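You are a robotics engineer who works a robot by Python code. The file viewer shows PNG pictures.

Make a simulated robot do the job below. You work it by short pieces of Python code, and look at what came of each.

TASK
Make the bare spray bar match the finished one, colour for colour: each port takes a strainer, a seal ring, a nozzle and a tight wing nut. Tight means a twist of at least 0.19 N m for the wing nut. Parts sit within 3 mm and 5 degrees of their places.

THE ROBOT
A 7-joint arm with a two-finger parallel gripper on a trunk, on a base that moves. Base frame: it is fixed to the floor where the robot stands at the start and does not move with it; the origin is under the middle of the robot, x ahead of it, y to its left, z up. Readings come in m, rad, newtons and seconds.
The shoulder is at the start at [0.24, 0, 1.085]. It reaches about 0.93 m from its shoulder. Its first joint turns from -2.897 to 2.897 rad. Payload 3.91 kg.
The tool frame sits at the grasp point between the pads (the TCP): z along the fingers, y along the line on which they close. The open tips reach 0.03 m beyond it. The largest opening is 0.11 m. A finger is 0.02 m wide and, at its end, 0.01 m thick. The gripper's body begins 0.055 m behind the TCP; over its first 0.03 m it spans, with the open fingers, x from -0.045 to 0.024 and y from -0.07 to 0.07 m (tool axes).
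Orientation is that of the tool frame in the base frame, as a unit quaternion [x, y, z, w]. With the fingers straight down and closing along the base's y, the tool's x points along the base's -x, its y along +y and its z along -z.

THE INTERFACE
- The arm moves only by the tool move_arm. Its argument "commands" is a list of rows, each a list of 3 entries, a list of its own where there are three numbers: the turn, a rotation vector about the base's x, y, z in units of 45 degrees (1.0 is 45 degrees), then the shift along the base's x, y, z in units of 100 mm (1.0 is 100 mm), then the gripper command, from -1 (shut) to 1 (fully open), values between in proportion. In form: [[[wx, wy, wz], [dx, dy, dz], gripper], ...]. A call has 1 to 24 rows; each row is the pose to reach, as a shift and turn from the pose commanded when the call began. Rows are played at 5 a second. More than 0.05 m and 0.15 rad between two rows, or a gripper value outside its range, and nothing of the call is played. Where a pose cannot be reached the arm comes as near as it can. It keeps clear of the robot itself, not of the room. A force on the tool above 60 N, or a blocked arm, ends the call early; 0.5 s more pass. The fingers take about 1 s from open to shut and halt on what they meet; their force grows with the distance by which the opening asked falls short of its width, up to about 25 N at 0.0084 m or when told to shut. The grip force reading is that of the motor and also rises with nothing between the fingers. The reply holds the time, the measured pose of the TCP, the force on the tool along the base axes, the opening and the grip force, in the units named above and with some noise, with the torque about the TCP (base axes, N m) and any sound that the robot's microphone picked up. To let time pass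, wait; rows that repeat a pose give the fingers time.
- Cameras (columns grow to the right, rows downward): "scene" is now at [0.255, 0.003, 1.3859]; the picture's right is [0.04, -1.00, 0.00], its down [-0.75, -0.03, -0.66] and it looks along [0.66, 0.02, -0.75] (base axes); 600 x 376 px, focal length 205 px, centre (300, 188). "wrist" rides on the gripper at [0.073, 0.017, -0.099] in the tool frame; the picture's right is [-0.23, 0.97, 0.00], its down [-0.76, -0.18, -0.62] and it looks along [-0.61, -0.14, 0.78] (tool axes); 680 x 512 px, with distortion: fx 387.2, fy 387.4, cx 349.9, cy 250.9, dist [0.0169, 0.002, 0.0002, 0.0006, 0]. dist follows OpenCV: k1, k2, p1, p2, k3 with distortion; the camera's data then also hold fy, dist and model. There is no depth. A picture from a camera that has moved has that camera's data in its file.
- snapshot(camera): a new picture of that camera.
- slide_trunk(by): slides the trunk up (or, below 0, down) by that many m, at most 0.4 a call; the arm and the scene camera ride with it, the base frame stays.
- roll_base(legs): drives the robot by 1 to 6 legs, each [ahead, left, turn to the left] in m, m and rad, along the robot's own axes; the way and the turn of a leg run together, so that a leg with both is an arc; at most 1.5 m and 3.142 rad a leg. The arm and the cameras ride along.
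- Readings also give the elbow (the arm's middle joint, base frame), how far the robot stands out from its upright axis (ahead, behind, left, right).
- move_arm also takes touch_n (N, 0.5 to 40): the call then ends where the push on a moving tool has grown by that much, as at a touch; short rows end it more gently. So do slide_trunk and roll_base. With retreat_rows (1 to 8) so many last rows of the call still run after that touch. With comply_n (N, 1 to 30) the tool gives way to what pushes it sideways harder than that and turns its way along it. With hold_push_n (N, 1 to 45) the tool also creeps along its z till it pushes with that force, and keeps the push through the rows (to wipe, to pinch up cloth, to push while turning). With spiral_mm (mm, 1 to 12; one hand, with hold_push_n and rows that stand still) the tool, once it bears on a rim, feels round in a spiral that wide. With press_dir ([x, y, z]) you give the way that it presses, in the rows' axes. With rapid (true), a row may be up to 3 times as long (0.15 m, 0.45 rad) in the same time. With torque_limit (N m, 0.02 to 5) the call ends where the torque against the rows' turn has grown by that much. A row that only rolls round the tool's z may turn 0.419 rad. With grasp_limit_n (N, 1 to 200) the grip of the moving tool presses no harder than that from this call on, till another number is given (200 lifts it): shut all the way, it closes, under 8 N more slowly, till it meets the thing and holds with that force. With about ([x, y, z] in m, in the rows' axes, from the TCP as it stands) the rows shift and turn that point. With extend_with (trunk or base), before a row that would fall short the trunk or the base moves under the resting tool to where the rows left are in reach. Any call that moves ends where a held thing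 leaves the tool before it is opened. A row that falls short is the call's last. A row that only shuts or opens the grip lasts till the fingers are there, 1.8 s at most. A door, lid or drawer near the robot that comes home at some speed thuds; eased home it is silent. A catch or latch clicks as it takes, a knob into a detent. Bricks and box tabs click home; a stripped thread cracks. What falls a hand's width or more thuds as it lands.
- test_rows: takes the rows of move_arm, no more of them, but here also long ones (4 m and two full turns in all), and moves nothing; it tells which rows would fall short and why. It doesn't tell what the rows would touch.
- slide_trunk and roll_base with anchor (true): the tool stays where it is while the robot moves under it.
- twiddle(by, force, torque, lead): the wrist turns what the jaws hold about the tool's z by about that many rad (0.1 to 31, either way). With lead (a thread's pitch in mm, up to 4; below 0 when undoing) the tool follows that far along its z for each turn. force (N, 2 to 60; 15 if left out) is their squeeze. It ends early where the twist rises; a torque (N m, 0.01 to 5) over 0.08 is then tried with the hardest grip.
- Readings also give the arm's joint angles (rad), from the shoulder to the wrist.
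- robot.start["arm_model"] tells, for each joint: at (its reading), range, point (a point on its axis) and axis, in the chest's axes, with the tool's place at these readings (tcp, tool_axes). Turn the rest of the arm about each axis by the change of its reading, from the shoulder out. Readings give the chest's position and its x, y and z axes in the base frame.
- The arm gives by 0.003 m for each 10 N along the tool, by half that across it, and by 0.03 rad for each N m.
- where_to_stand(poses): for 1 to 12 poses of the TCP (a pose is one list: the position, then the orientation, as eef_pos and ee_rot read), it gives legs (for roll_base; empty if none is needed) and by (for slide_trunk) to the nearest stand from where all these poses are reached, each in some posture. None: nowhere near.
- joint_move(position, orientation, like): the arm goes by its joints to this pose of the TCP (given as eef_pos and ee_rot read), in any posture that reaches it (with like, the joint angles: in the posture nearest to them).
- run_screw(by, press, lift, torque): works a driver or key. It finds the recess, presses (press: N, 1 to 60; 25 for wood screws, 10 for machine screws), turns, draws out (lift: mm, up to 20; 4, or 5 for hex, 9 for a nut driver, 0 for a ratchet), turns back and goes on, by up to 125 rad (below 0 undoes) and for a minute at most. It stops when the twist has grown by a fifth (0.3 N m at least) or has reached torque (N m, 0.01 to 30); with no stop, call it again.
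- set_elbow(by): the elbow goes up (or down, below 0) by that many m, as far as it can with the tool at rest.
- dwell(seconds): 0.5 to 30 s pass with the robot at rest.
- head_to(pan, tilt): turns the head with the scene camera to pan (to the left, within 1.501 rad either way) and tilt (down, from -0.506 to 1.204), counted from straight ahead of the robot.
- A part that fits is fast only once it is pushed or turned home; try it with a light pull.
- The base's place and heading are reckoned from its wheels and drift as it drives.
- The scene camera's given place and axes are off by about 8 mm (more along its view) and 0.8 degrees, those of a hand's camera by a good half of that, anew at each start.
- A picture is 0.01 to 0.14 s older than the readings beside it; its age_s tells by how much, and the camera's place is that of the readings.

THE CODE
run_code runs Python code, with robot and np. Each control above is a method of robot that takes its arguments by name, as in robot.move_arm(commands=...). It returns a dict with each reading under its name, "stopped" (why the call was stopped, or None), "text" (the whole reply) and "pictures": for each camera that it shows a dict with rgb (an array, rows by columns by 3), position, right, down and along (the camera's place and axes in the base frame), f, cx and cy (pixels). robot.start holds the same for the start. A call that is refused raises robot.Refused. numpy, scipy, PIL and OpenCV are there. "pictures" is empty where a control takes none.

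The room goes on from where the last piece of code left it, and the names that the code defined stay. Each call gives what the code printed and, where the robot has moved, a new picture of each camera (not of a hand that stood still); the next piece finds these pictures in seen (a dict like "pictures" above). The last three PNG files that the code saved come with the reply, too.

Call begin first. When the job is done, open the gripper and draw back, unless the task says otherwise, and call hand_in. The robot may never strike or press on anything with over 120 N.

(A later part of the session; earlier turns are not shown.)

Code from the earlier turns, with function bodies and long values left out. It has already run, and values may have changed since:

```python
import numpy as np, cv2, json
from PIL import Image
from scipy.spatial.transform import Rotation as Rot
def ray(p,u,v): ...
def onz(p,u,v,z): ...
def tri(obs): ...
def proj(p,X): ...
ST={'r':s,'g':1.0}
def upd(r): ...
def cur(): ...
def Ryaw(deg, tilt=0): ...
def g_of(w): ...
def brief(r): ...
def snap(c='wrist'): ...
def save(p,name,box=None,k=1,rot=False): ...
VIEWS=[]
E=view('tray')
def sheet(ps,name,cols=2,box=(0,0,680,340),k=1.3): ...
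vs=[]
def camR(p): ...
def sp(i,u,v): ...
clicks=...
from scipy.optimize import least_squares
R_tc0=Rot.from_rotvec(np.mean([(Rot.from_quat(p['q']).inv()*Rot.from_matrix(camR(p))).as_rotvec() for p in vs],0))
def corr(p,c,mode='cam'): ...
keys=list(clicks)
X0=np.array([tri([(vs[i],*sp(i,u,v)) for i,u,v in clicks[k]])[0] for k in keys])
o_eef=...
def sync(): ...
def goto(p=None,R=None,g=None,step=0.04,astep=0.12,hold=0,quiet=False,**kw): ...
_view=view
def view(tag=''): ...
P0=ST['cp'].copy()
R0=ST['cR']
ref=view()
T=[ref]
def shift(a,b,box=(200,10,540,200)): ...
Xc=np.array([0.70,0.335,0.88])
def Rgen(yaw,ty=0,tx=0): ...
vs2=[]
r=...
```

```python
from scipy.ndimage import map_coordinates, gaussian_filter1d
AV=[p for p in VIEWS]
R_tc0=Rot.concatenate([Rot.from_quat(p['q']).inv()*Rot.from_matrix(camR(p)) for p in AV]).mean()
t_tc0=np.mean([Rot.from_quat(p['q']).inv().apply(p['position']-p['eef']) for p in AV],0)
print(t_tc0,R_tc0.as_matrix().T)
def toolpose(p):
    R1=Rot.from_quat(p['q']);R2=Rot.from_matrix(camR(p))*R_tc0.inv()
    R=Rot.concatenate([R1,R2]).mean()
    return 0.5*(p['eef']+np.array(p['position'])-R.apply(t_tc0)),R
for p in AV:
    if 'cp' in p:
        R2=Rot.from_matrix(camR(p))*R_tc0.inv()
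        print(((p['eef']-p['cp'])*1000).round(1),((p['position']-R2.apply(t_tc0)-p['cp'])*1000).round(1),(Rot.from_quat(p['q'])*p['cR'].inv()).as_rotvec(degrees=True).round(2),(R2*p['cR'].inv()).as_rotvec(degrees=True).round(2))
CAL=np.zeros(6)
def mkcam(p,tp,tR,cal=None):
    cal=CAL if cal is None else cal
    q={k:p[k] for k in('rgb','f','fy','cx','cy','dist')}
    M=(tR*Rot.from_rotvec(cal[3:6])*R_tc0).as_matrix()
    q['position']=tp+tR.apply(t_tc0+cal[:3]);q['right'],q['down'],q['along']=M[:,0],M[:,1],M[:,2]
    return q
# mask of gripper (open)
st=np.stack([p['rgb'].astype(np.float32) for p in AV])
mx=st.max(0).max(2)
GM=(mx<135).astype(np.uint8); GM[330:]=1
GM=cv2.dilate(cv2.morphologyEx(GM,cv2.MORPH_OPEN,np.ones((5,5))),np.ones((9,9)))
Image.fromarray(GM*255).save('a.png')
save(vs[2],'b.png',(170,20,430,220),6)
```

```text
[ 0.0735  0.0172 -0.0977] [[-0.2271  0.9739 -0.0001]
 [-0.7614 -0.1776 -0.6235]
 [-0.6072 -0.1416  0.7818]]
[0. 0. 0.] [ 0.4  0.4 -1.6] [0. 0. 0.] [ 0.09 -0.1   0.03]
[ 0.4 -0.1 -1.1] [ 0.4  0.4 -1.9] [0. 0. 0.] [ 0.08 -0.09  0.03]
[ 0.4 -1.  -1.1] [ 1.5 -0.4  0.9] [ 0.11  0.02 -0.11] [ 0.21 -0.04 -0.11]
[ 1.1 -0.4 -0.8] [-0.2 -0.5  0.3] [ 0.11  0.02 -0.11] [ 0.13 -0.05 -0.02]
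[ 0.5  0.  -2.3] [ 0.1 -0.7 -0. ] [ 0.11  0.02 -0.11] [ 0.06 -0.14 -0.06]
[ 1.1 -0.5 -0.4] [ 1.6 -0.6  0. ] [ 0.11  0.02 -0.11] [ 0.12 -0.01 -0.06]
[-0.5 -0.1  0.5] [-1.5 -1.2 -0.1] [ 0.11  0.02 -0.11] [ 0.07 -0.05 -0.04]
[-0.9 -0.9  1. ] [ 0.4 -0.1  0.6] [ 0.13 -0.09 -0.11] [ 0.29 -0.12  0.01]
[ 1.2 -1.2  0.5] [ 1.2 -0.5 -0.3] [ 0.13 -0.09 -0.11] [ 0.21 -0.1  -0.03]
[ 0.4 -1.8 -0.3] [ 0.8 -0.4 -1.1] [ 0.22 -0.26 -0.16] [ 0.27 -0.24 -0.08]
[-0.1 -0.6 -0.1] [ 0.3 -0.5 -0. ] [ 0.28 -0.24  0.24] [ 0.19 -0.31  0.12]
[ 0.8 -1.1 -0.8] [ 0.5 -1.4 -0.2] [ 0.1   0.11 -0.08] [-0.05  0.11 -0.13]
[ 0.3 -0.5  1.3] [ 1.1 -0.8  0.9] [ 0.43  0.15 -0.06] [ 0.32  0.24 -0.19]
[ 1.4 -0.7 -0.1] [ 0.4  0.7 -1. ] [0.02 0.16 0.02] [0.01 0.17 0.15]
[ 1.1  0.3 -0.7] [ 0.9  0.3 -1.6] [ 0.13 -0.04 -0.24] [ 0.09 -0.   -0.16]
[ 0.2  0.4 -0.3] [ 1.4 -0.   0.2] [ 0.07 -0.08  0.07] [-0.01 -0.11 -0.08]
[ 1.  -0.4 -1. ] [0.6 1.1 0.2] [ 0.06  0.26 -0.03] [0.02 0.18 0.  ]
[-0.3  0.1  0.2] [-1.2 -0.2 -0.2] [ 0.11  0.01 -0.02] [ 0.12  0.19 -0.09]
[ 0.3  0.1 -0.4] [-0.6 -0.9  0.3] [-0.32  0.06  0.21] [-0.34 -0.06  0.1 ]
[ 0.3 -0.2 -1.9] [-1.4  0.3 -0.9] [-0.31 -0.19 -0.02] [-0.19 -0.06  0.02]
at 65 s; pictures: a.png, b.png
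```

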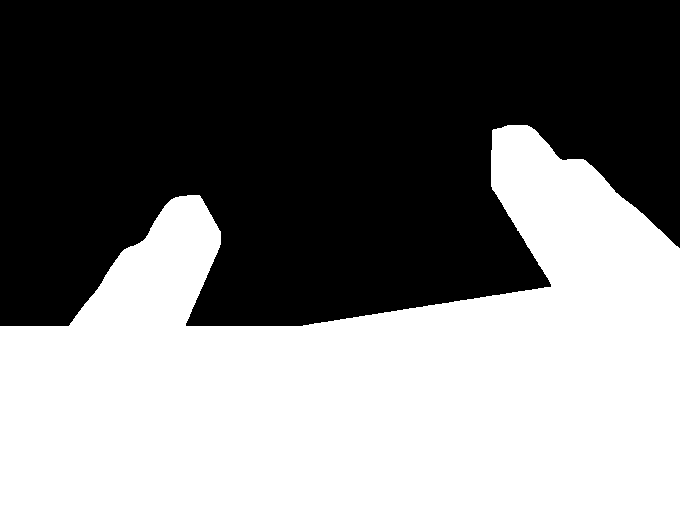

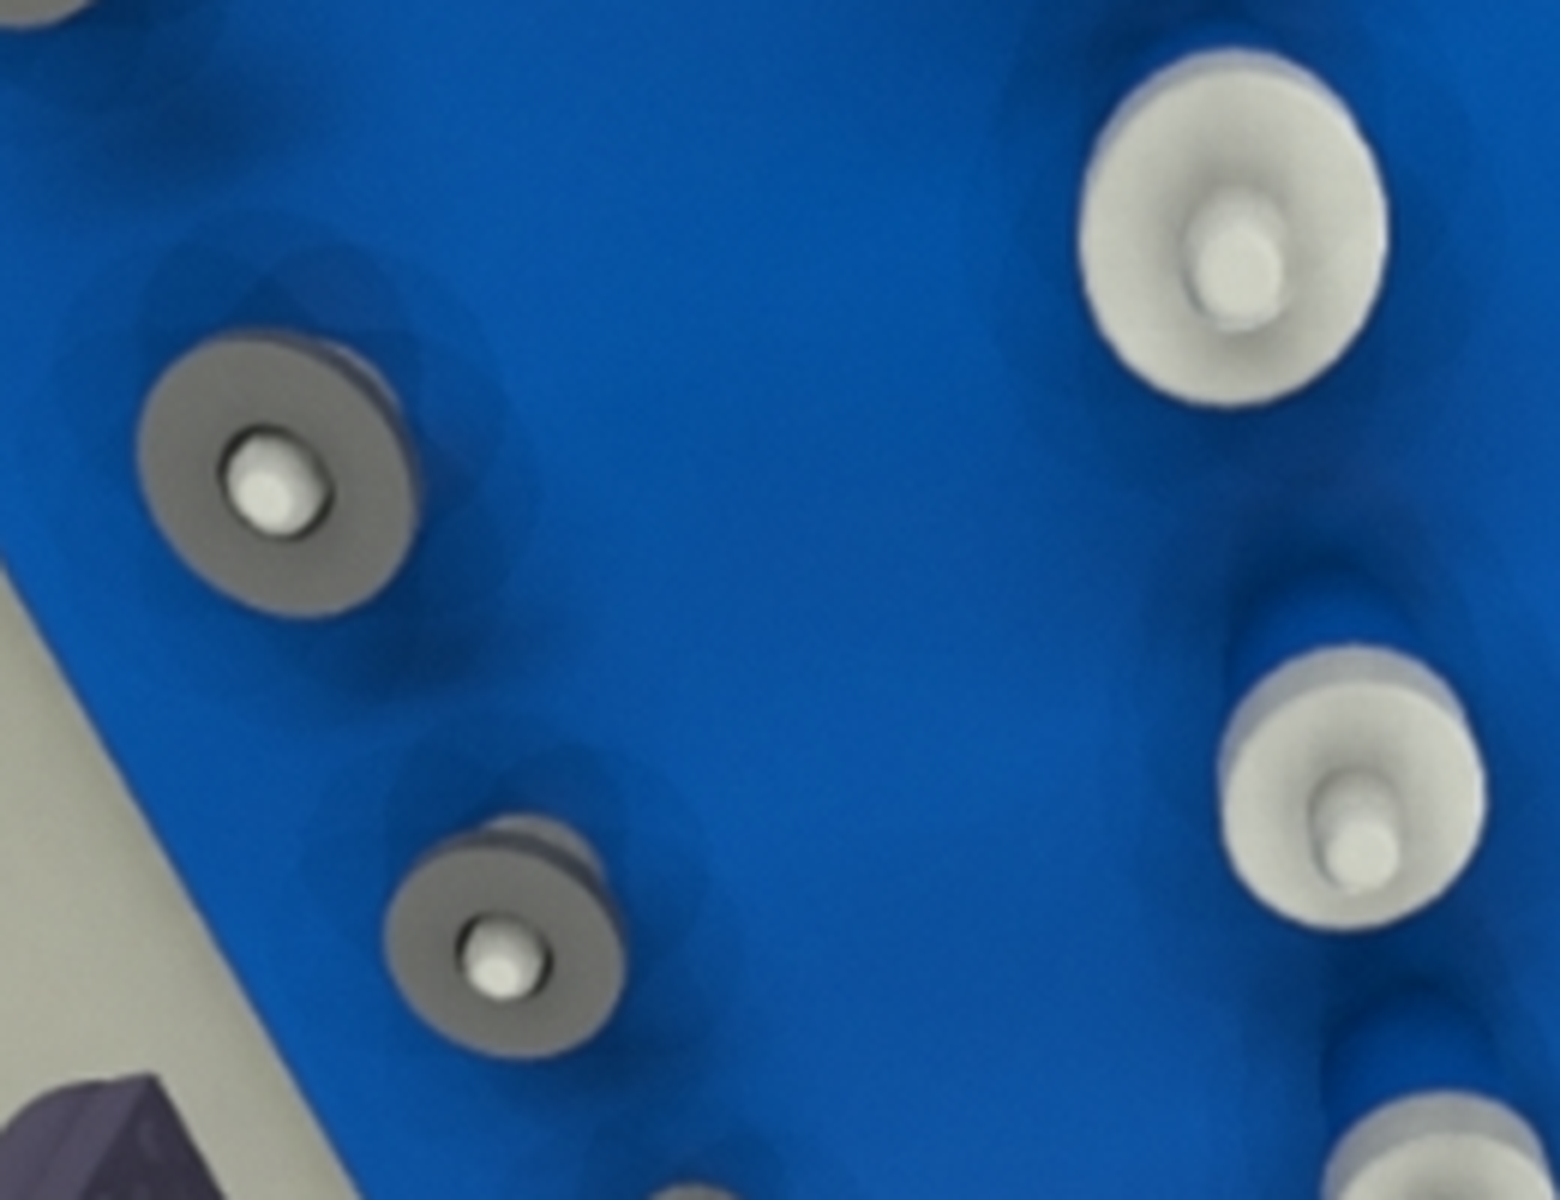

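```python
from scipy.sparse import lil_matrix
def cylpts(cam,c,r,z0,z1,n=48,th=None,top=None):
    if th is None: th=np.arange(n)*2*np.pi/n
    N=np.stack([np.cos(th),np.sin(th)],1)
    P=np.array(c[:2])+r*N
    if top is None: top=((P-cam['position'][:2])*N).sum(1)>0
    return np.c_[P,np.where(top,z1,z0)],np.c_[-N[:,1],N[:,0],0*th],np.c_[N,0*th],th,top
def normals(cam,P,Tn,N):
    u=proj(cam,P);t=proj(cam,P+Tn*1e-4)-u;t/=np.linalg.norm(t,axis=1)[:,None]
    n=np.c_[t[:,1],-t[:,0]];s=np.sign(((proj(cam,P+N*1e-4)-u)*n).sum(1));return u,n*s[:,None]
def search(img,u,n,rng,sign,thr,mask=None,sig=0.7):
    s=np.arange(-rng-2,rng+2.01,0.25)
    Q=u[:,None,:]+n[:,None,:]*s[None,:,None]
    V=map_coordinates(img,[Q[...,1],Q[...,0]],order=1,mode='nearest')
    G=gaussian_filter1d(V,sig*4,axis=1,order=1,mode='nearest')*4
    G=np.abs(G) if sign==0 else G*sign
    G2=G.copy();G2[:,np.abs(s)>rng]=-1e9
    i=G2.argmax(1);k=np.arange(len(u))
    a,b,c=G[k,i-1],G[k,i],G[k,i+1]
    off=s[i]+0.25*np.clip(0.5*(a-c)/(a-2*b+c-1e-9),-1,1)
    e=u+n*off[:,None]
    ok=(b>thr)&(b>=a)&(b>=c)&(e[:,0]>3)&(e[:,0]<676)&(e[:,1]>3)&(e[:,1]<508)
    if mask is not None: ok&=mask[np.clip(e[:,1].round().astype(int),0,511),np.clip(e[:,0].round().astype(int),0,679)]==0
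    return e,ok
BV=[E]+vs+vs2
TP=[toolpose(p) for p in BV]
Xe=dict(zip(keys,o_eef.x[6:].reshape(-1,3)))
# params: cal6, strainer xy10, ring xy10, rs,zs0,zs1, rr,zr0,zr1, corners8, zt0,zt1, per view 6
x=np.r_[o_eef.x[:3]*0,0,0,0,np.ravel([Xe['s%d'%i][:2] for i in range(5)]),np.ravel([[0.7334+0.0027*i,0.4305-0.0452*i] for i in range(5)]),0.0125,0.873,0.880,0.011,0.862,0.865,np.ravel([Xe[k][:2] for k in('c_nr','c_fr','c_fl','c_nl')]),0.847,0.851,np.zeros(6*len(BV))]
NG=42
def vcam(x,j):
    d=x[NG+6*j:NG+6*j+6];return mkcam(BV[j],TP[j][0]+d[:3],Rot.from_rotvec(d[3:])*TP[j][1],x[:6])
def model(x,cam,tops=None):
    out=[]
    for i in range(10):
        r,z0,z1=x[26:29] if i<5 else x[29:32]
        P,Tn,N,th,top=cylpts(cam,x[6+2*i:8+2*i],r,z0,z1,36,top=None if tops is None else tops[i]);out.append((P,Tn,N,top))
    Cn=x[32:40].reshape(4,2)
    for i in range(4):
        a,b=Cn[i],Cn[(i+1)%4];t=(b-a)/np.linalg.norm(b-a);N=np.array([t[1],-t[0]]);f=np.linspace(.03,.97,36)
        top=((a-cam['position'][:2])@N>0) if tops is None else tops[10+i]
        out.append((np.c_[a+f[:,None]*(b-a),np.full(36,x[41] if top else x[40])],np.tile(np.r_[t,0],(36,1)),np.tile(np.r_[N,0],(36,1)),top))
    return out
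def measure(x,rng):
    Ms=[]
    for j,p in enumerate(BV):
        cam=vcam(x,j);m=model(x,cam);im=p['rgb'].astype(np.float32);Es=[];Ns=[];Ok=[]
        for i,(P,Tn,N,top) in enumerate(m):
            u,n=normals(cam,P,Tn,N)
            if i==5: e,ok=search(im[...,2],u,n,rng,1,10,GM)
            elif i<10: e,ok=search(im[...,0],u,n,rng,-1,10,GM)
            else: e,ok=search(im[...,0],u,n,rng,1,15,GM)
            if i<10:
                q=e+n*2.5;c=np.stack([map_coordinates(im[...,k],[q[:,1],q[:,0]],order=1) for k in(0,2)]);ok&=c[1]>c[0]+40
            Es.append(e);Ns.append(n);Ok.append(ok)
        Ms.append((np.concatenate(Es),np.concatenate(Ns),np.concatenate(Ok),[a[3] for a in m]))
    return Ms
def resv(x,j,M):
    cam=vcam(x,j);P=np.concatenate([a[0] for a in model(x,cam,M[3])])[M[2]]
    return ((proj(cam,P)-M[0][M[2]])*M[1][M[2]]).sum(1)
def solve(x,Ms,fs,its=3):
    for it in range(its):
        H=np.zeros((len(x),len(x)));g=np.zeros(len(x));al=[]
        for j,M in enumerate(Ms):
            r=resv(x,j,M);idx=list(range(NG))+list(range(NG+6*j,NG+6*j+6));J=np.zeros((len(r),len(idx)))
            for a,k in enumerate(idx):
                y=x.copy();y[k]+=1e-6;J[:,a]=(resv(y,j,M)-r)/1e-6
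            w=1/(1+(r/fs)**2)/0.6**2
            H[np.ix_(idx,idx)]+=J.T@(J*w[:,None]);g[idx]+=J.T@(w*r);al.append(r)
        pr=np.r_[[0.005]*3,[0.01]*3,[1]*(NG-6),([0.0005]*3+[0.0015]*3)*len(BV)];x0=np.zeros(len(x));x0[6:NG]=x[6:NG]
        H+=np.diag(1/pr**2);g+=(x-x0)/pr**2
        x=x-np.linalg.solve(H,g)
    al=np.concatenate(al);return x,np.median(np.abs(al)),len(al),np.sqrt(np.diag(np.linalg.inv(H)))
for rng,fs in[(8,3),(5,1.5),(3,0.8),(2,0.5)]:
    Ms=measure(x,rng);x,med,n,sd=solve(x,Ms,fs,2);print(rng,med,n,x[:6])
print('sd',sd[:6]*1000)
print('str',x[6:16].reshape(5,2),x[26:29]);print('ring',x[16:26].reshape(5,2),x[29:32]);print('tray',x[32:42])
print((x[NG:].reshape(-1,6)*1000).round(1).std(0))
XB=x.copy()
```

```text
8 0.3398892040244312 6208 [-0.0017  0.0018 -0.0001 -0.0035 -0.0048 -0.0022]
5 0.12041889036953901 6962 [-0.0015  0.0015  0.     -0.0049 -0.0053 -0.0026]
3 0.09353412119990684 6948 [-0.0016  0.0014 -0.0002 -0.0053 -0.0048 -0.0029]
2 0.08178711642931641 6866 [-0.0017  0.0014 -0.0002 -0.0053 -0.0044 -0.0028]
sd [0.2394 0.2053 0.7224 0.4341 0.4645 1.7623]
str [[0.6535 0.426 ]
 [0.6554 0.381 ]
 [0.6572 0.3361]
 [0.6591 0.2912]
 [0.6609 0.2462]] [0.011  0.8771 0.8852]
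ring [[0.7333 0.4289]
 [0.7353 0.3843]
 [0.7372 0.3394]
 [0.739  0.2944]
 [0.7409 0.2495]] [0.011  0.869  0.8712]
tray [0.6275 0.2151 0.7767 0.2213 0.7669 0.4605 0.6176 0.4543 0.8505 0.8538]
[0.3427 0.5329 0.4183 0.6996 0.5477 0.6247]
at 65 s; pictures: none, as the robot has not moved
```

```python
CAL=XB[:6].copy()
STR=XB[6:16].reshape(5,2).copy();RNG=XB[16:26].reshape(5,2).copy()
def cam_of(p,usecmd=True):
    tp,tR=toolpose(p)
    return mkcam(p,tp,tR)
goto([0.70,0.34,1.04],Ryaw(180))
goto([0.70,0.25,1.04],Ryaw(90))
vp=[]
for (x_,y_,z_,yaw) in [(0.715,0.05,1.03,90),(0.715,-0.08,1.03,90),(0.715,-0.21,1.03,90),(0.72,-0.22,1.03,10),(0.72,-0.10,1.03,10),(0.72,0.03,1.03,10),(0.71,0.03,1.03,180),(0.71,-0.10,1.03,190),(0.71,-0.22,1.03,190)]:
    r=goto([x_,y_,z_],Ryaw(yaw),hold=3);print(r['joint angles'])
    vp.append(view('port'))
sheet(vp[:4],'a.png');sheet(vp[4:8],'b.png')
```

```text
t 68.3 p [0.7003 0.3384 1.0407] rv [ -0.2   0.2 179.7] F [0.0, 0.5, -0.4] T [-0.02, 0.0, -0.04] w 0.1102 ff 0.1 stop None
t 71.6 p [0.7004 0.2505 1.0399] rv [ 0.  -0.1 89.8] F [-0.1, 0.2, -0.2] T [-0.01, 0.0, 0.02] w 0.1102 ff 0.0 stop None
t 73.6 p [0.7143 0.0476 1.0297] rv [ 0.1  0.  89.8] F [-0.5, 0.0, 0.2] T [-0.02, 0.0, -0.02] w 0.1102 ff 0.0 stop None
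[-1.052, 1.792, 1.539, 1.873, 1.351, 1.538, 0.754]
t 75.0 p [ 0.7151 -0.0791  1.0288] rv [ 0.1 -0.1 90. ] F [0.7, 0.0, 0.5] T [0.02, -0.01, -0.01] w 0.1102 ff 0.1 stop None
[-0.777, 1.815, 1.559, 1.857, 1.333, 1.517, 0.497]
t 76.6 p [ 0.7157 -0.2109  1.0281] rv [ 0.1  0.  89.8] F [0.2, 0.2, 1.1] T [0.0, -0.03, -0.01] w 0.1102 ff 0.1 stop None
[-0.45, 1.82, 1.597, 1.712, 1.326, 1.513, 0.321]
t 79.6 p [ 0.7199 -0.22    1.0291] rv [0.  0.  9.9] F [-0.2, 0.4, -0.4] T [-0.01, 0.03, 0.0] w 0.1102 ff 0.1 stop None
[-0.421, 1.738, 1.532, 1.677, 1.398, 1.59, 1.705]
t 81.0 p [ 0.7202 -0.1001  1.0298] rv [ 0.2 -0.1 10. ] F [0.2, -0.7, 0.1] T [0.0, -0.02, -0.01] w 0.1102 ff 0.1 stop None
[-0.716, 1.723, 1.496, 1.826, 1.408, 1.607, 1.85]
t 82.4 p [0.7201 0.0291 1.0298] rv [ 0.2 -0.1  9.9] F [0.1, 0.8, 0.1] T [-0.01, 0.02, 0.02] w 0.1102 ff 0.1 stop None
[-1.0, 1.703, 1.48, 1.862, 1.421, 1.621, 2.096]
t 88.4 p [0.7104 0.0291 1.03  ] rv [  -0.4    0.  -179.9] F [0.0, -0.2, -0.7] T [0.0, 0.03, -0.01] w 0.1102 ff 0.0 stop None
[-1.026, 1.925, 1.623, 1.89, 1.244, 1.417, -0.829]
t 90.0 p [ 0.7096 -0.1007  1.0299] rv [  -0.3    0.  -170.1] F [0.6, 0.5, -0.1] T [0.0, -0.01, -0.01] w 0.1102 ff 0.1 stop None
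[-0.733, 1.901, 1.623, 1.857, 1.262, 1.435, -1.265]
t 91.3 p [ 0.7097 -0.2202  1.0284] rv [  -0.3    0.  -170.2] F [-0.4, -0.6, -0.4] T [0.04, 0.01, 0.0] w 0.1102 ff 0.0 stop None
[-0.426, 1.899, 1.667, 1.712, 1.251, 1.438, -1.421]
at 91 s; pictures: scene, wrist, a.png, b.png
```

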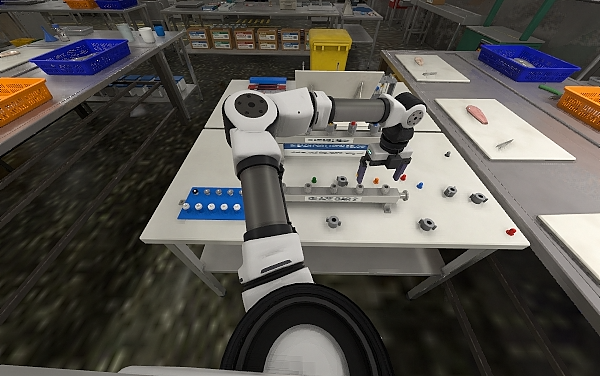

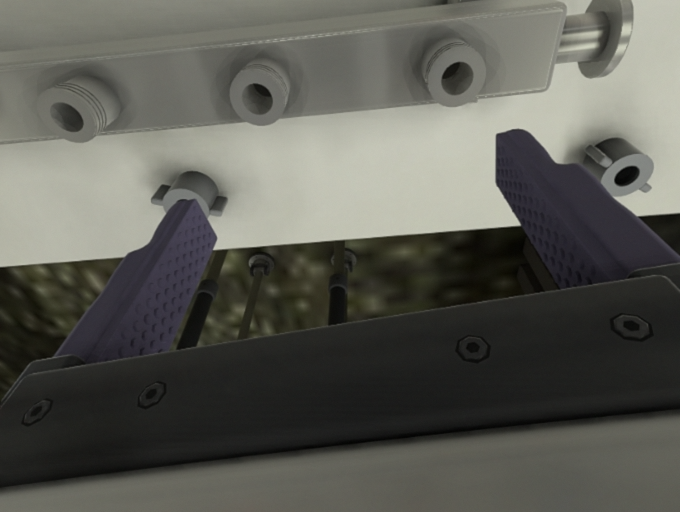

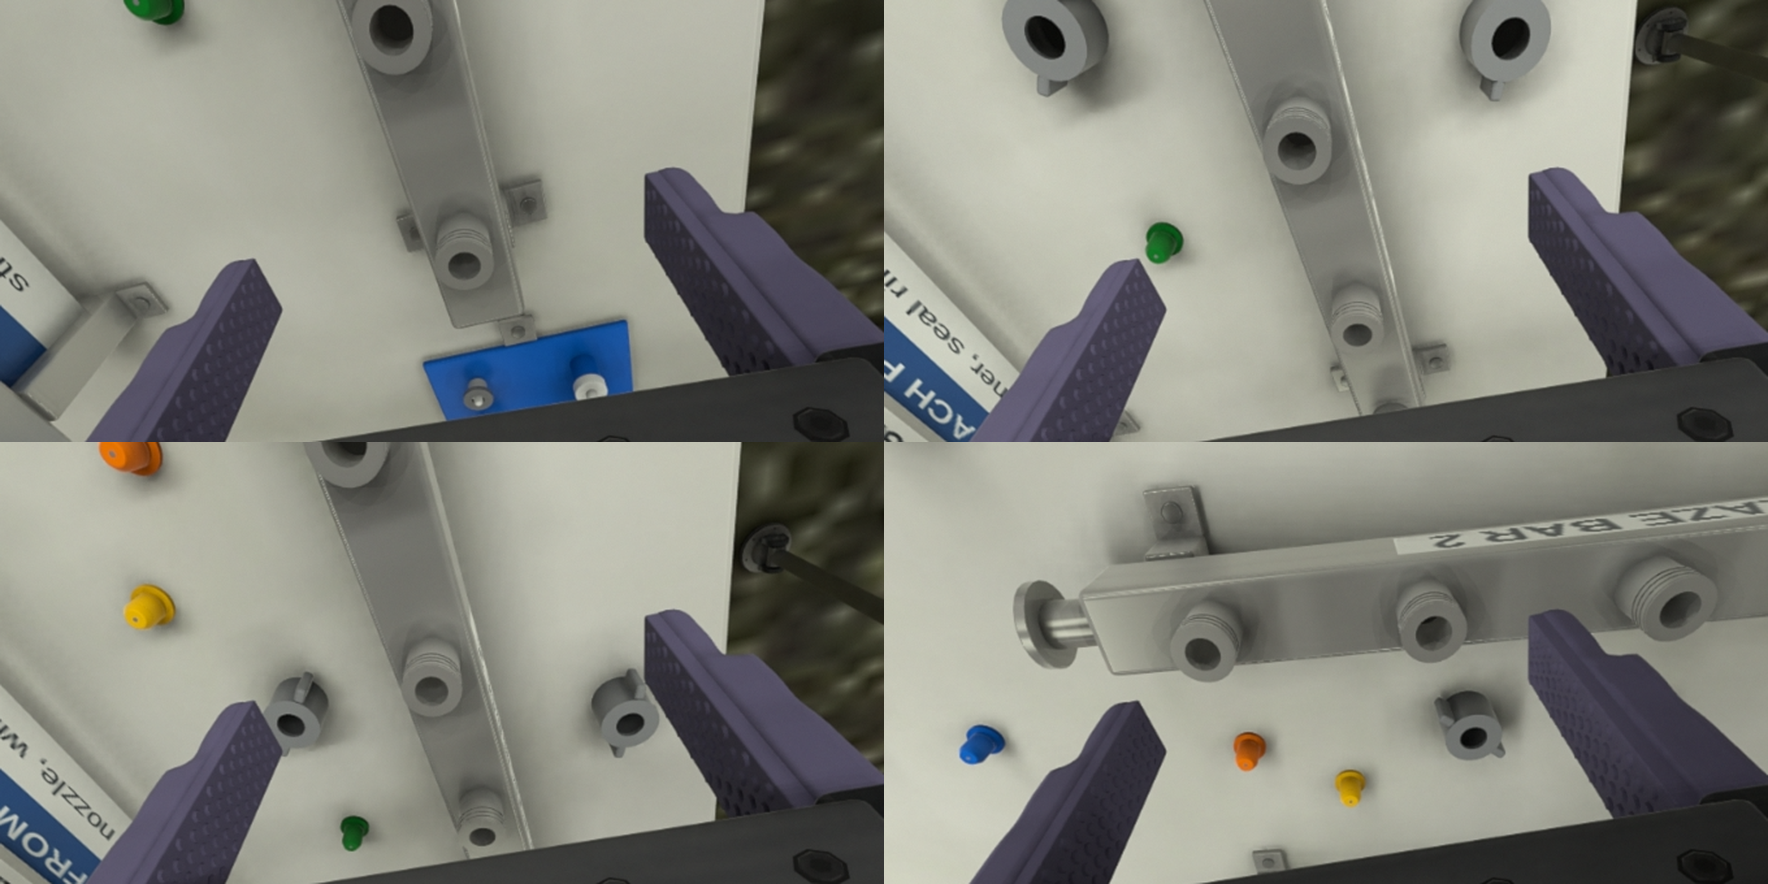

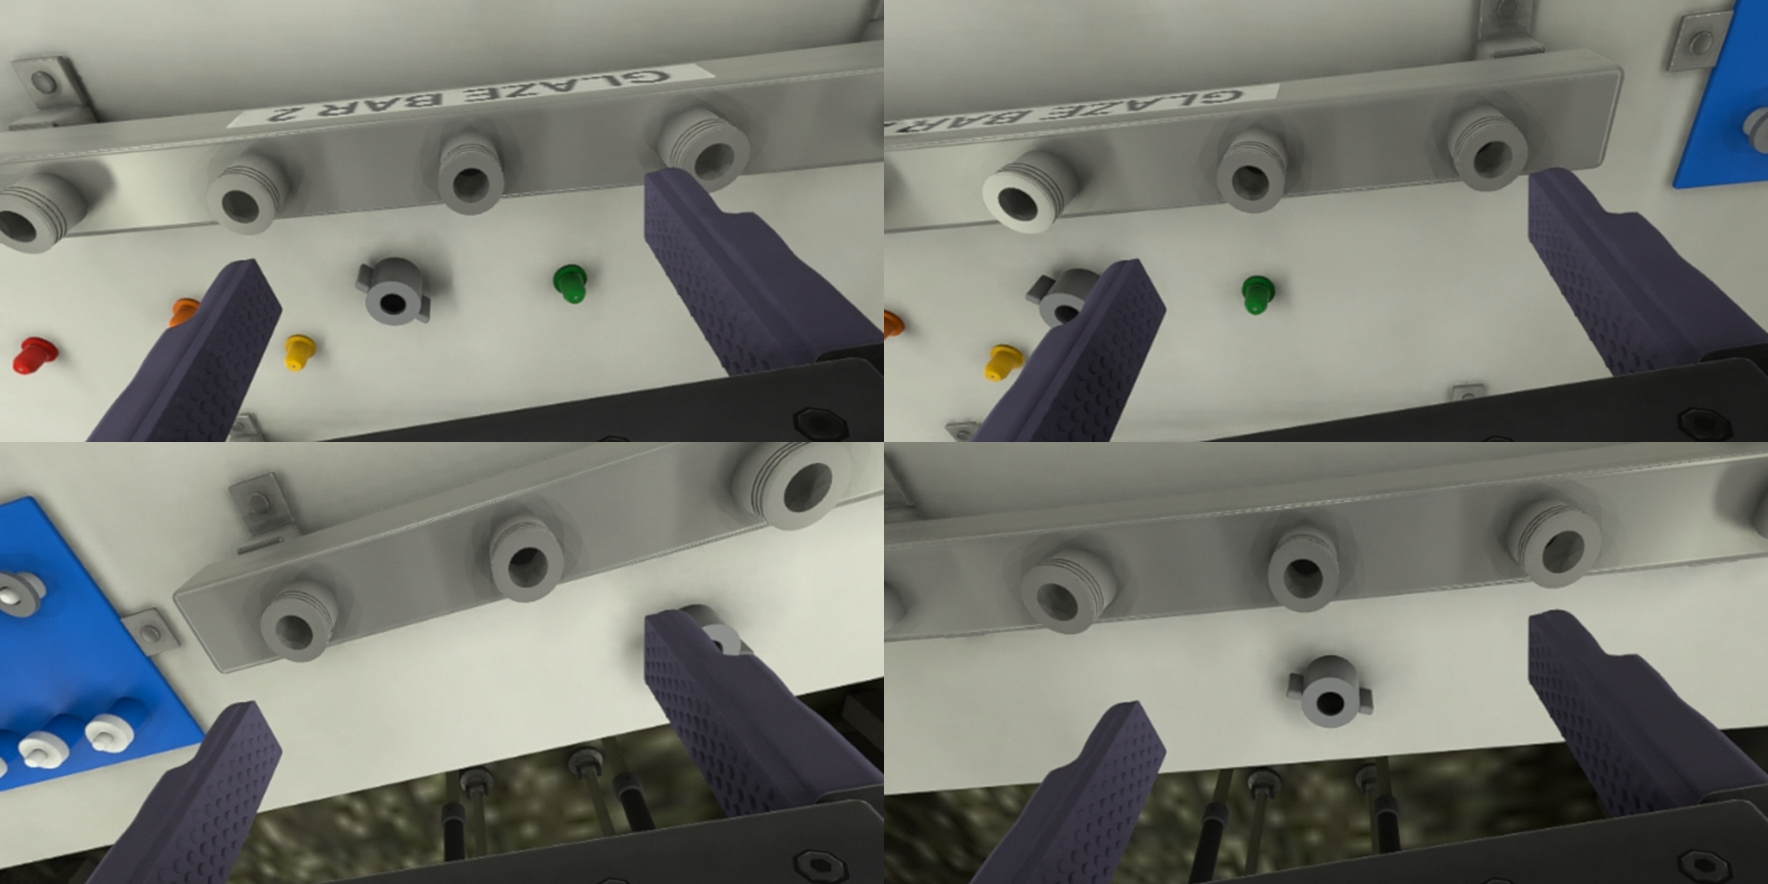

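```python
pc={0:[(0,464,265),(5,1493,159),(6,294,632)],1:[(0,391,27),(1,1357,335),(2,482,836),(4,714,160),(5,1250,182),(6,527,567),(7,1057,601)],2:[(1,1297,150),(2,431,690),(3,1680,609),(4,470,184),(5,1018,204),(6,808,487),(7,1303,577)],3:[(3,1433,633),(4,240,205),(7,1563,551)],4:[(3,1203,653),(4,15,227)]}
PX=[]
for k in pc:
    X,e=tri([(cam_of(vp[i]),*sp(i,u,v)) for i,u,v in pc[k]]);print(k,X,(np.array(e)*1000).round(1));PX.append(X)
def gray(p): return p['rgb'].astype(np.float32).mean(2)
def mvfit(views,x0,modelf,rngs=((5,2),(3,1),(2,0.5)),mask=None,prior=None,psig=(0.0005,0.001),verbose=True):
    """modelf(x,cam,state)->(list of (P,T,N,chan,sign,thr)),state"""
    ng=len(x0);x=np.r_[x0,np.zeros(6*len(views))];TPs=[toolpose(p) for p in views]
    def vc(x,j):
        d=x[ng+6*j:ng+6*j+6];return mkcam(views[j],TPs[j][0]+d[:3],Rot.from_rotvec(d[3:])*TPs[j][1])
    for rng,fs in rngs:
        Ms=[]
        for j,p in enumerate(views):
            cam=vc(x,j);m,stt=modelf(x[:ng],cam,None);Es=[];Ns=[];Ok=[]
            for P,Tn,N,ch,sg,thr in m:
                u,n=normals(cam,P,Tn,N);e,ok=search(ch(p),u,n,rng,sg,thr,mask)
                ok&=((P-cam['position'])@cam['along']>0.03)&(np.abs(u-[340,256]).max(1)<400)
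                Es.append(e);Ns.append(n);Ok.append(ok)
            Ms.append((np.concatenate(Es),np.concatenate(Ns),np.concatenate(Ok),stt))
        def rv(x,j):
            M=Ms[j];cam=vc(x,j);P=np.concatenate([a[0] for a in modelf(x[:ng],cam,M[3])[0]])[M[2]]
            return ((proj(cam,P)-M[0][M[2]])*M[1][M[2]]).sum(1) if len(P) else np.zeros(0)
        for it in range(3):
            H=np.zeros((len(x),len(x)));g=np.zeros(len(x));al=[]
            for j in range(len(views)):
                r=rv(x,j);idx=list(range(ng))+list(range(ng+6*j,ng+6*j+6));J=np.zeros((len(r),len(idx)))
                for a,k in enumerate(idx):
                    y=x.copy();y[k]+=1e-6;J[:,a]=(rv(y,j)-r)/1e-6
                w=1/(1+(r/fs)**2)/0.6**2
                H[np.ix_(idx,idx)]+=J.T@(J*w[:,None]);g[idx]+=J.T@(w*r);al.append(r)
            pr=np.r_[np.full(ng,0.05) if prior is None else prior,([psig[0]]*3+[psig[1]]*3)*len(views)]
            H+=np.diag(1/pr**2);g+=(x-np.r_[x0,np.zeros(6*len(views))])/pr**2
            x=x-np.linalg.solve(H,g)
    al=np.concatenate(al)
    if verbose: print('med',np.median(np.abs(al)).round(3),'n',len(al))
    return x[:ng],[vc(x,j) for j in range(len(views))]
def circ(c,r,z,n=40):
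    th=np.arange(n)*2*np.pi/n;N=np.c_[np.cos(th),np.sin(th),0*th]
    return np.r_[c[:2],z]+r*N,np.c_[-N[:,1],N[:,0],0*th],N
def mport(x,cam,stt):
    return [(*circ(x[2*i:2*i+2],x[11],x[10]),gray,1,4) for i in range(5)],None
xp,cams=mvfit(vp,np.r_[np.array(PX)[:,:2].ravel(),np.mean(np.array(PX)[:,2]),0.007],mport,mask=GM)
print(xp[:10].reshape(5,2),xp[10:])
PORT=xp[:10].reshape(5,2).copy();ZP=xp[10];RB=xp[11]
def draw(cam,curves,name,box=(0,0,680,340),k=2.6):
    im=np.array(Image.fromarray(cam['rgb']).crop(box).resize((int((box[2]-box[0])*k),int((box[3]-box[1])*k)),Image.LANCZOS))
    for P in curves:
        for u in proj(cam,P):
            q=(u+0.5-box[:2])*k
            if np.abs(q).max()<1e4: cv2.circle(im,(int(q[0]),int(q[1])),1,(255,0,255),-1)
    Image.fromarray(im).save(name)
draw(cams[4],[circ(c,r,ZP)[0] for c in PORT for r in(RB,0.0125)]+[circ(c,0.0125,ZP-0.025)[0] for c in PORT],'a.png',(130,60,450,220),5.5)
```

```text
0 [0.7169 0.0884 0.9441] [0.3 0.9 0.8]
1 [ 0.7238 -0.0028  0.921 ] [ 3.2 16.4 46.6 12.7  6.7 10.2 15.7]
2 [ 0.7278 -0.1022  0.9244] [16.5 61.7 20.6 12.2  5.2  9.  15.2]
3 [ 0.728  -0.1813  0.9446] [0.2 0.7 0.7]
4 [ 0.7316 -0.2704  0.9452] [0.4 0.4]
med 0.395 n 370
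[[ 0.7178  0.0882]
 [ 0.7243 -0.0039]
 [ 0.728  -0.1005]
 [ 0.7267 -0.1807]
 [ 0.7335 -0.2711]] [0.9352 0.0073]
at 91 s; pictures: a.png
```

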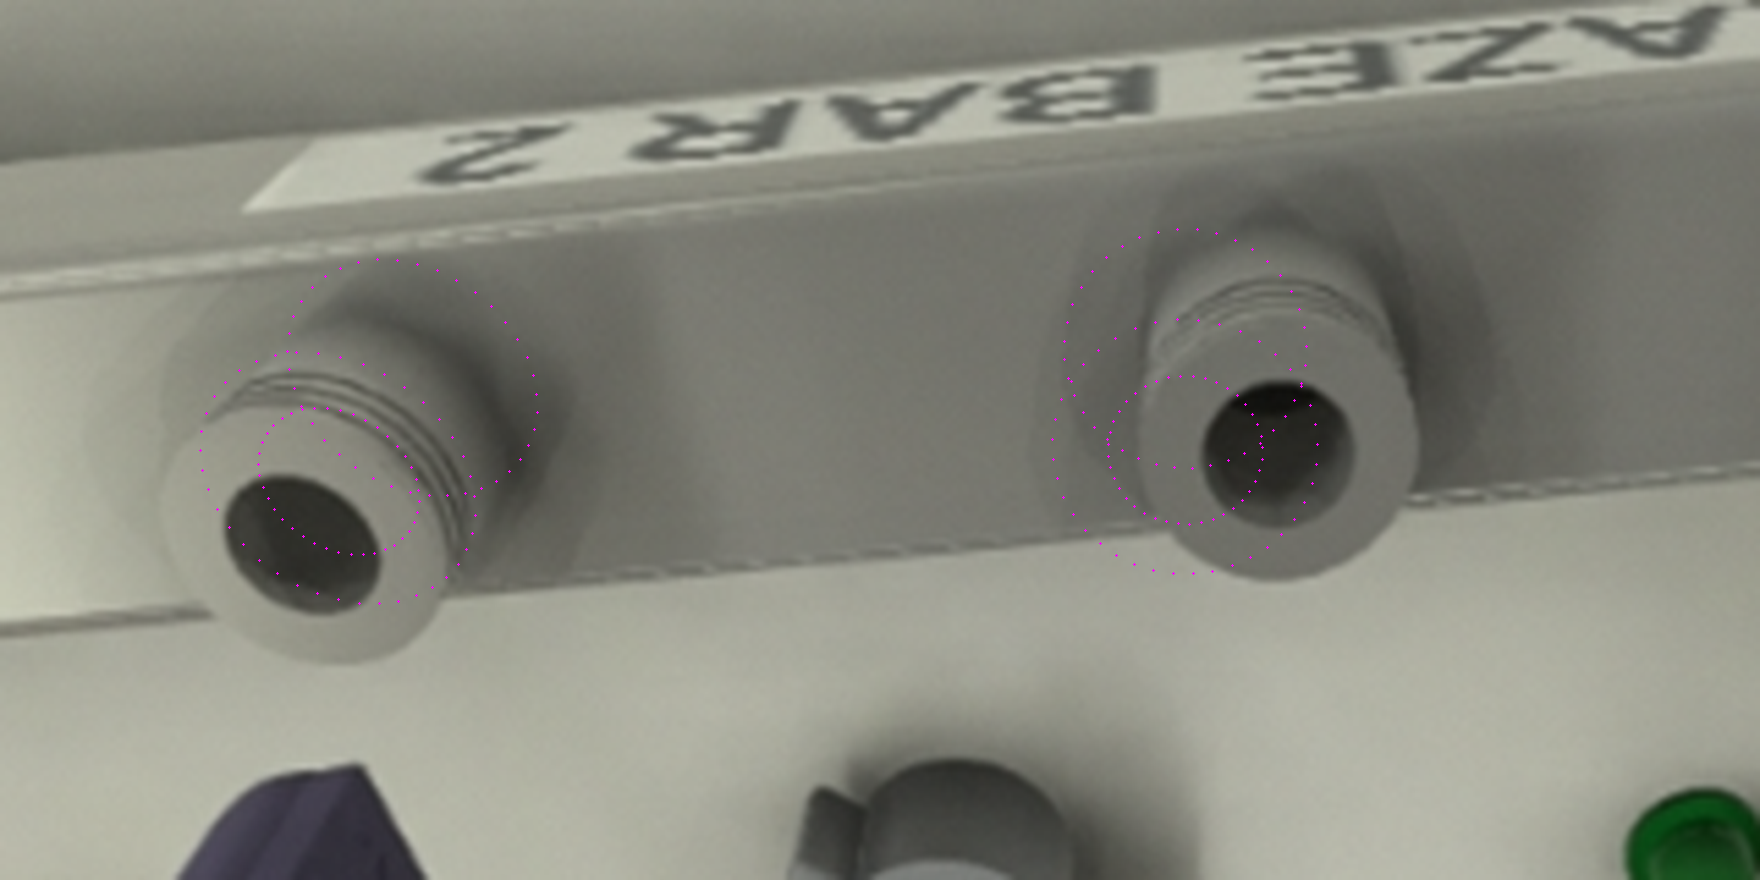

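```python
P0_=np.array([PX[0][:2]+(PX[4][:2]-PX[0][:2])*i/4 for i in range(5)])
xp,cams=mvfit(vp,np.r_[P0_.ravel(),0.9445,0.007],mport,mask=GM)
print(xp[:10].reshape(5,2),xp[10:])
PORT=xp[:10].reshape(5,2).copy();ZP=xp[10];RB=xp[11]
draw(cams[4],[circ(c,r,ZP)[0] for c in PORT for r in(RB,0.0125)]+[circ(c,0.0125,ZP-0.025)[0] for c in PORT],'a.png',(130,60,450,220),5.5)
cB=mkcam(BV[10],*toolpose(BV[10]))
cB=vcam(XB,10)
draw(cB,[circ(c,r,z,24)[0] for c in STR for r,z in((0.011,0.8852),(0.011,0.8771),(0.003,0.8932),(0.0035,0.8852))]+[circ(c,r,z,24)[0] for c in RNG for r,z in((0.011,0.8712),(0.004,0.8712))],'b.png',(230,70,450,230),8)
```

```text
code13:24: RuntimeWarning: invalid value encountered in cast
  if mask is not None: ok&=mask[np.clip(e[:,1].round().astype(int),0,511),np.clip(e[:,0].round().astype(int),0,679)]==0
med 0.062 n 991
[[ 0.7172  0.0884]
 [ 0.7209 -0.0016]
 [ 0.7247 -0.0915]
 [ 0.7283 -0.1815]
 [ 0.732  -0.2714]] [0.9448 0.0069]
at 91 s; pictures: a.png, b.png
```

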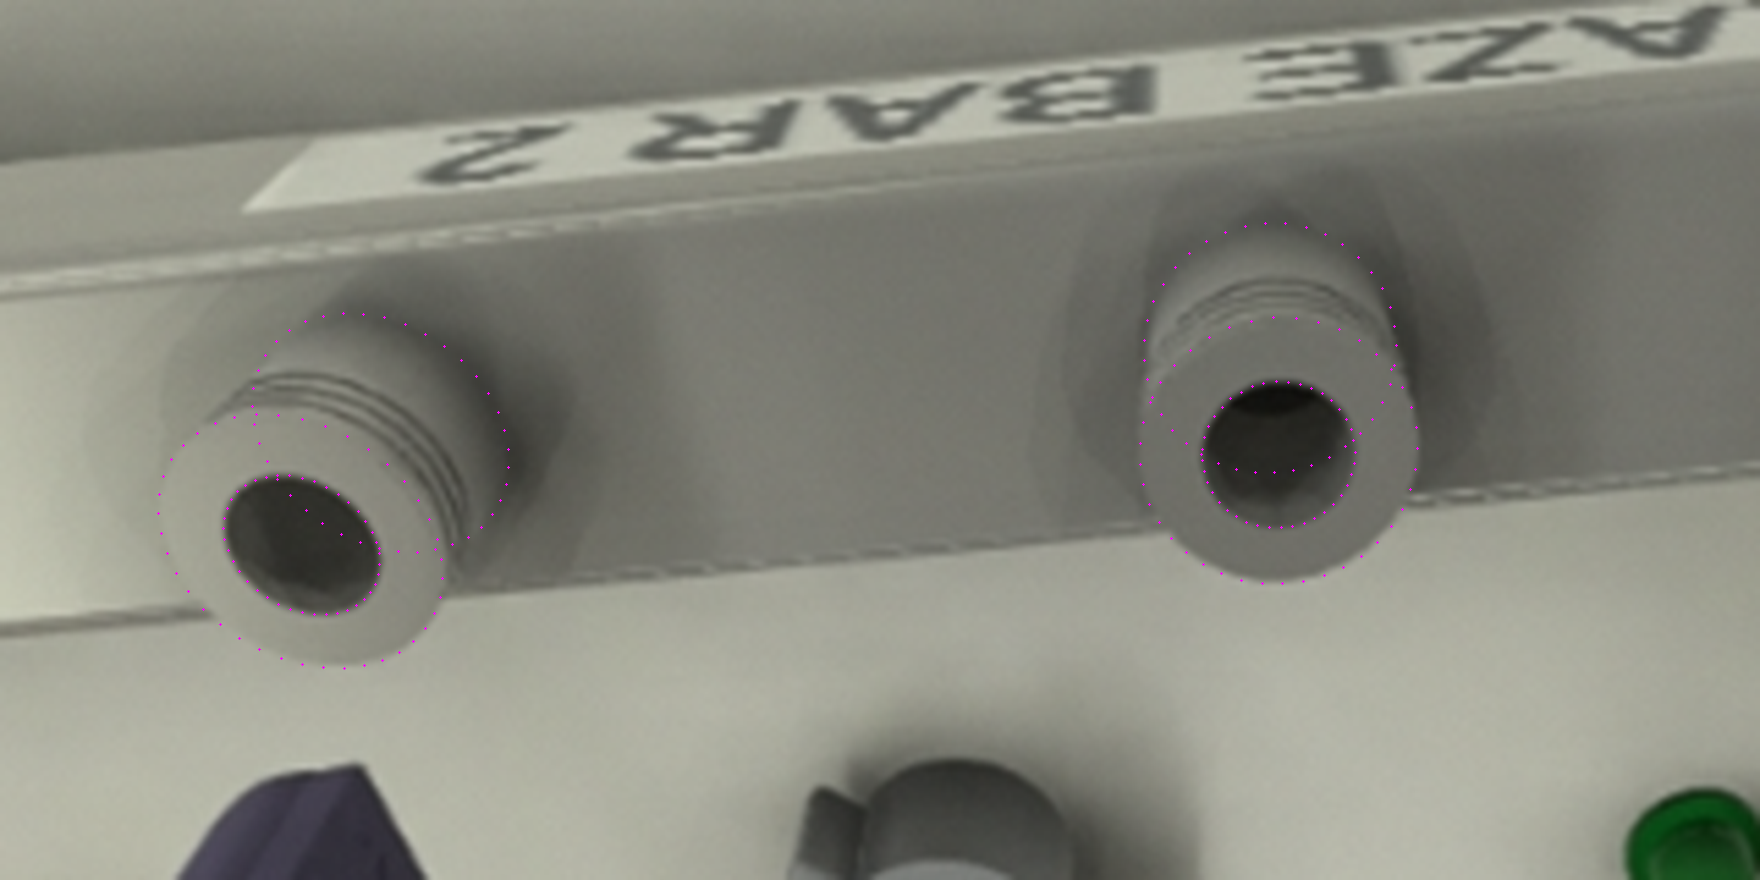

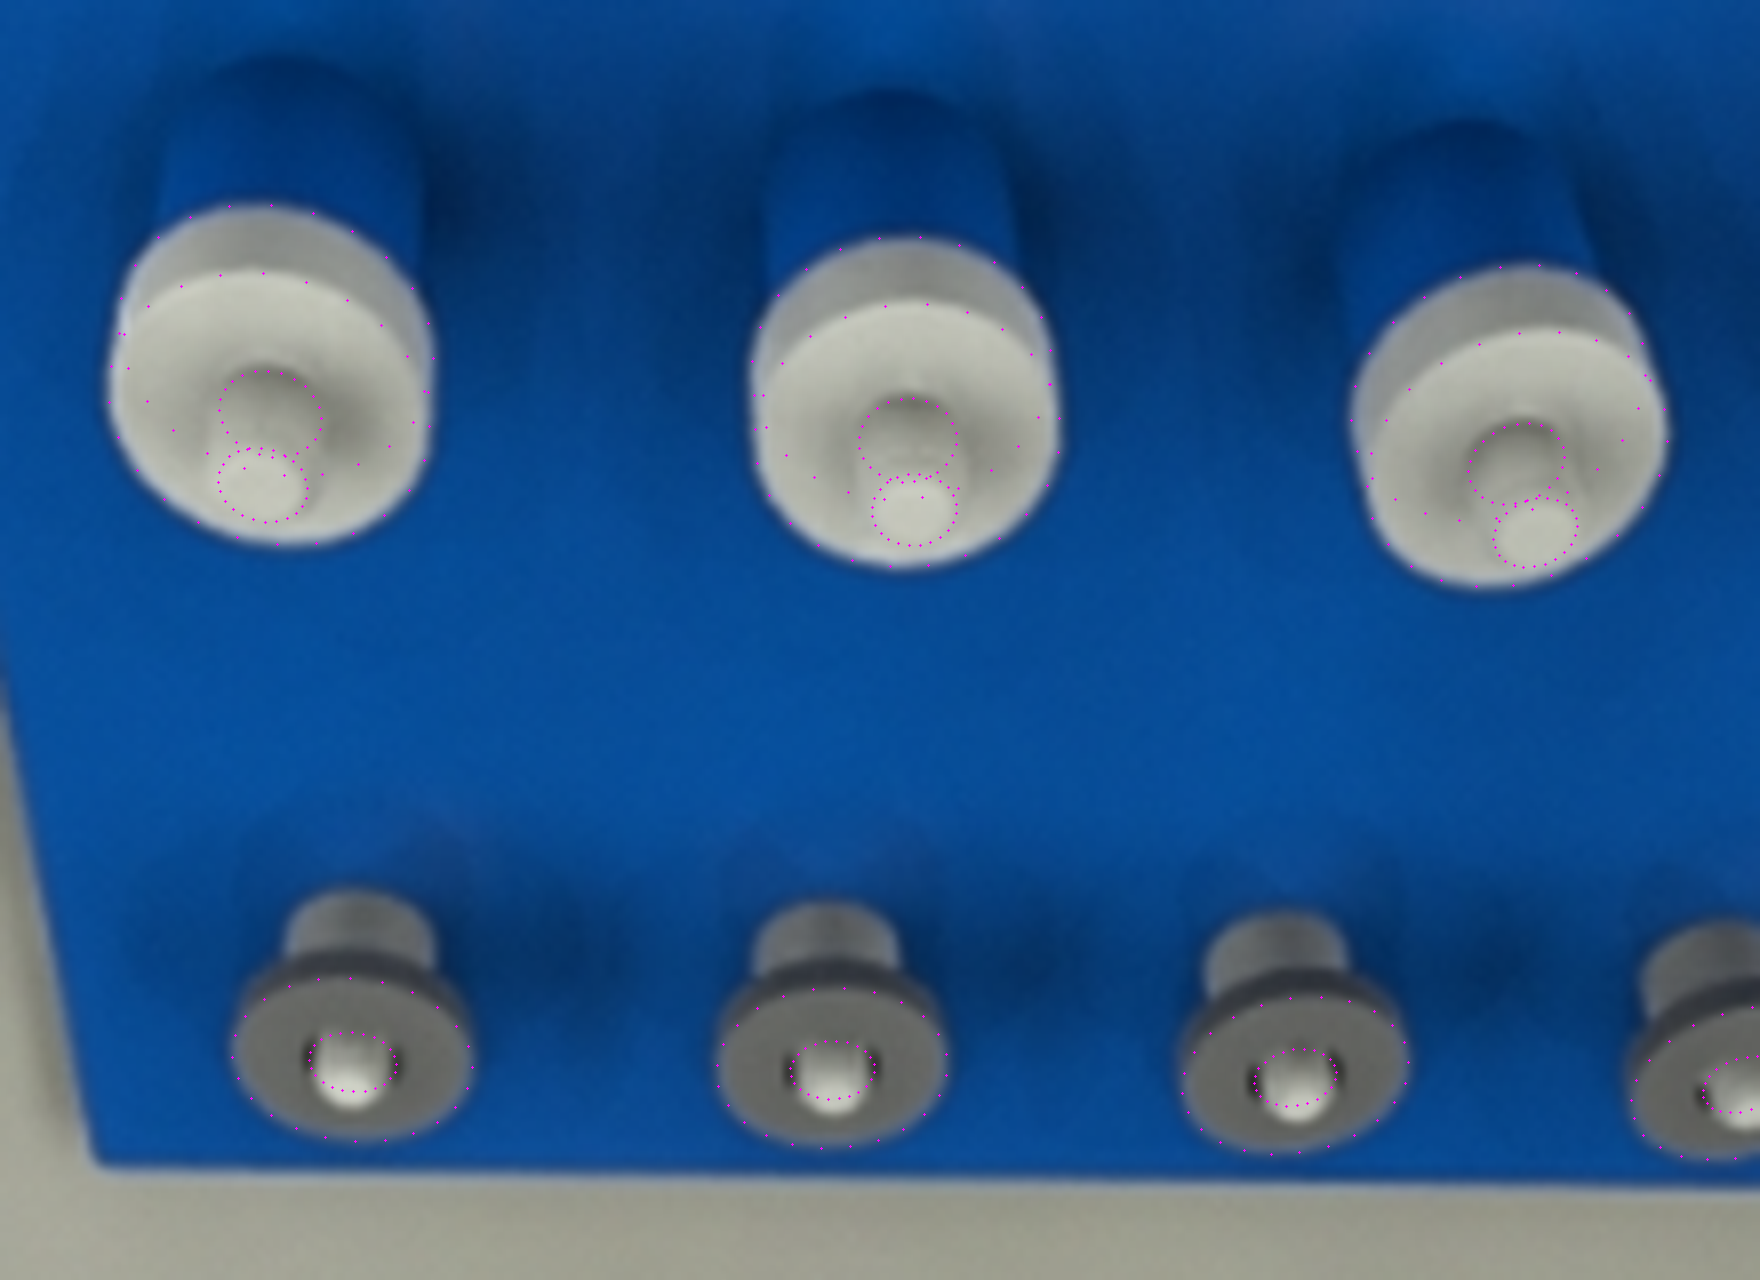

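```python
YAW=92.35
goto([0.70,-0.05,1.04],Ryaw(YAW))
goto([0.80,0.33,1.0],Ryaw(YAW),hold=2)
FV=[]
for w in(0.11,0.06,0.03):
    r=goto(g=g_of(w),hold=3);v=view('fing');v['w']=r['width'];FV.append(v)
def toolcam(p): return mkcam(p,np.zeros(3),Rot.identity())
def fingerlines(w):
    out=[]
    for sy in(-1,1):
        out.append(np.c_[np.linspace(-.01,.01,21),np.full(21,sy*w/2),np.full(21,0.03)])
        for sx in(-1,1): out.append(np.c_[np.full(31,sx*0.01),np.full(31,sy*w/2),np.linspace(0,.03,31)])
    return out
draw(toolcam(FV[0]),fingerlines(FV[0]['w']),'a.png',(150,100,570,300),4.3)
draw(toolcam(FV[2]),fingerlines(FV[2]['w']),'b.png',(250,130,450,280),8)
```

```text
t 94.6 p [ 0.7002 -0.049   1.0396] rv [-0.1  0.1 91.9] F [0.3, 0.7, -0.1] T [0.0, 0.03, -0.01] w 0.1102 ff 0.0 stop None
t 97.2 p [0.7992 0.3299 0.9991] rv [-0.1  0.3 92.1] F [-1.2, -0.2, 0.0] T [0.02, 0.02, -0.01] w 0.1102 ff 0.1 stop None
t 98.0 p [0.7993 0.3297 0.9992] rv [-0.   0.1 92.1] F [0.2, -0.2, -0.2] T [0.03, -0.03, -0.03] w 0.1102 ff 0.0 stop None
t 99.8 p [0.7994 0.3297 0.9992] rv [-0.   0.1 92.1] F [-0.5, -0.5, 0.4] T [0.02, 0.0, -0.03] w 0.0602 ff 0.0 stop None
t 101.4 p [0.7994 0.3297 0.9992] rv [-0.   0.1 92.1] F [0.1, 0.1, 0.0] T [0.02, -0.02, 0.01] w 0.0302 ff 0.1 stop None
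at 101 s; pictures: scene, wrist, a.png, b.png
```

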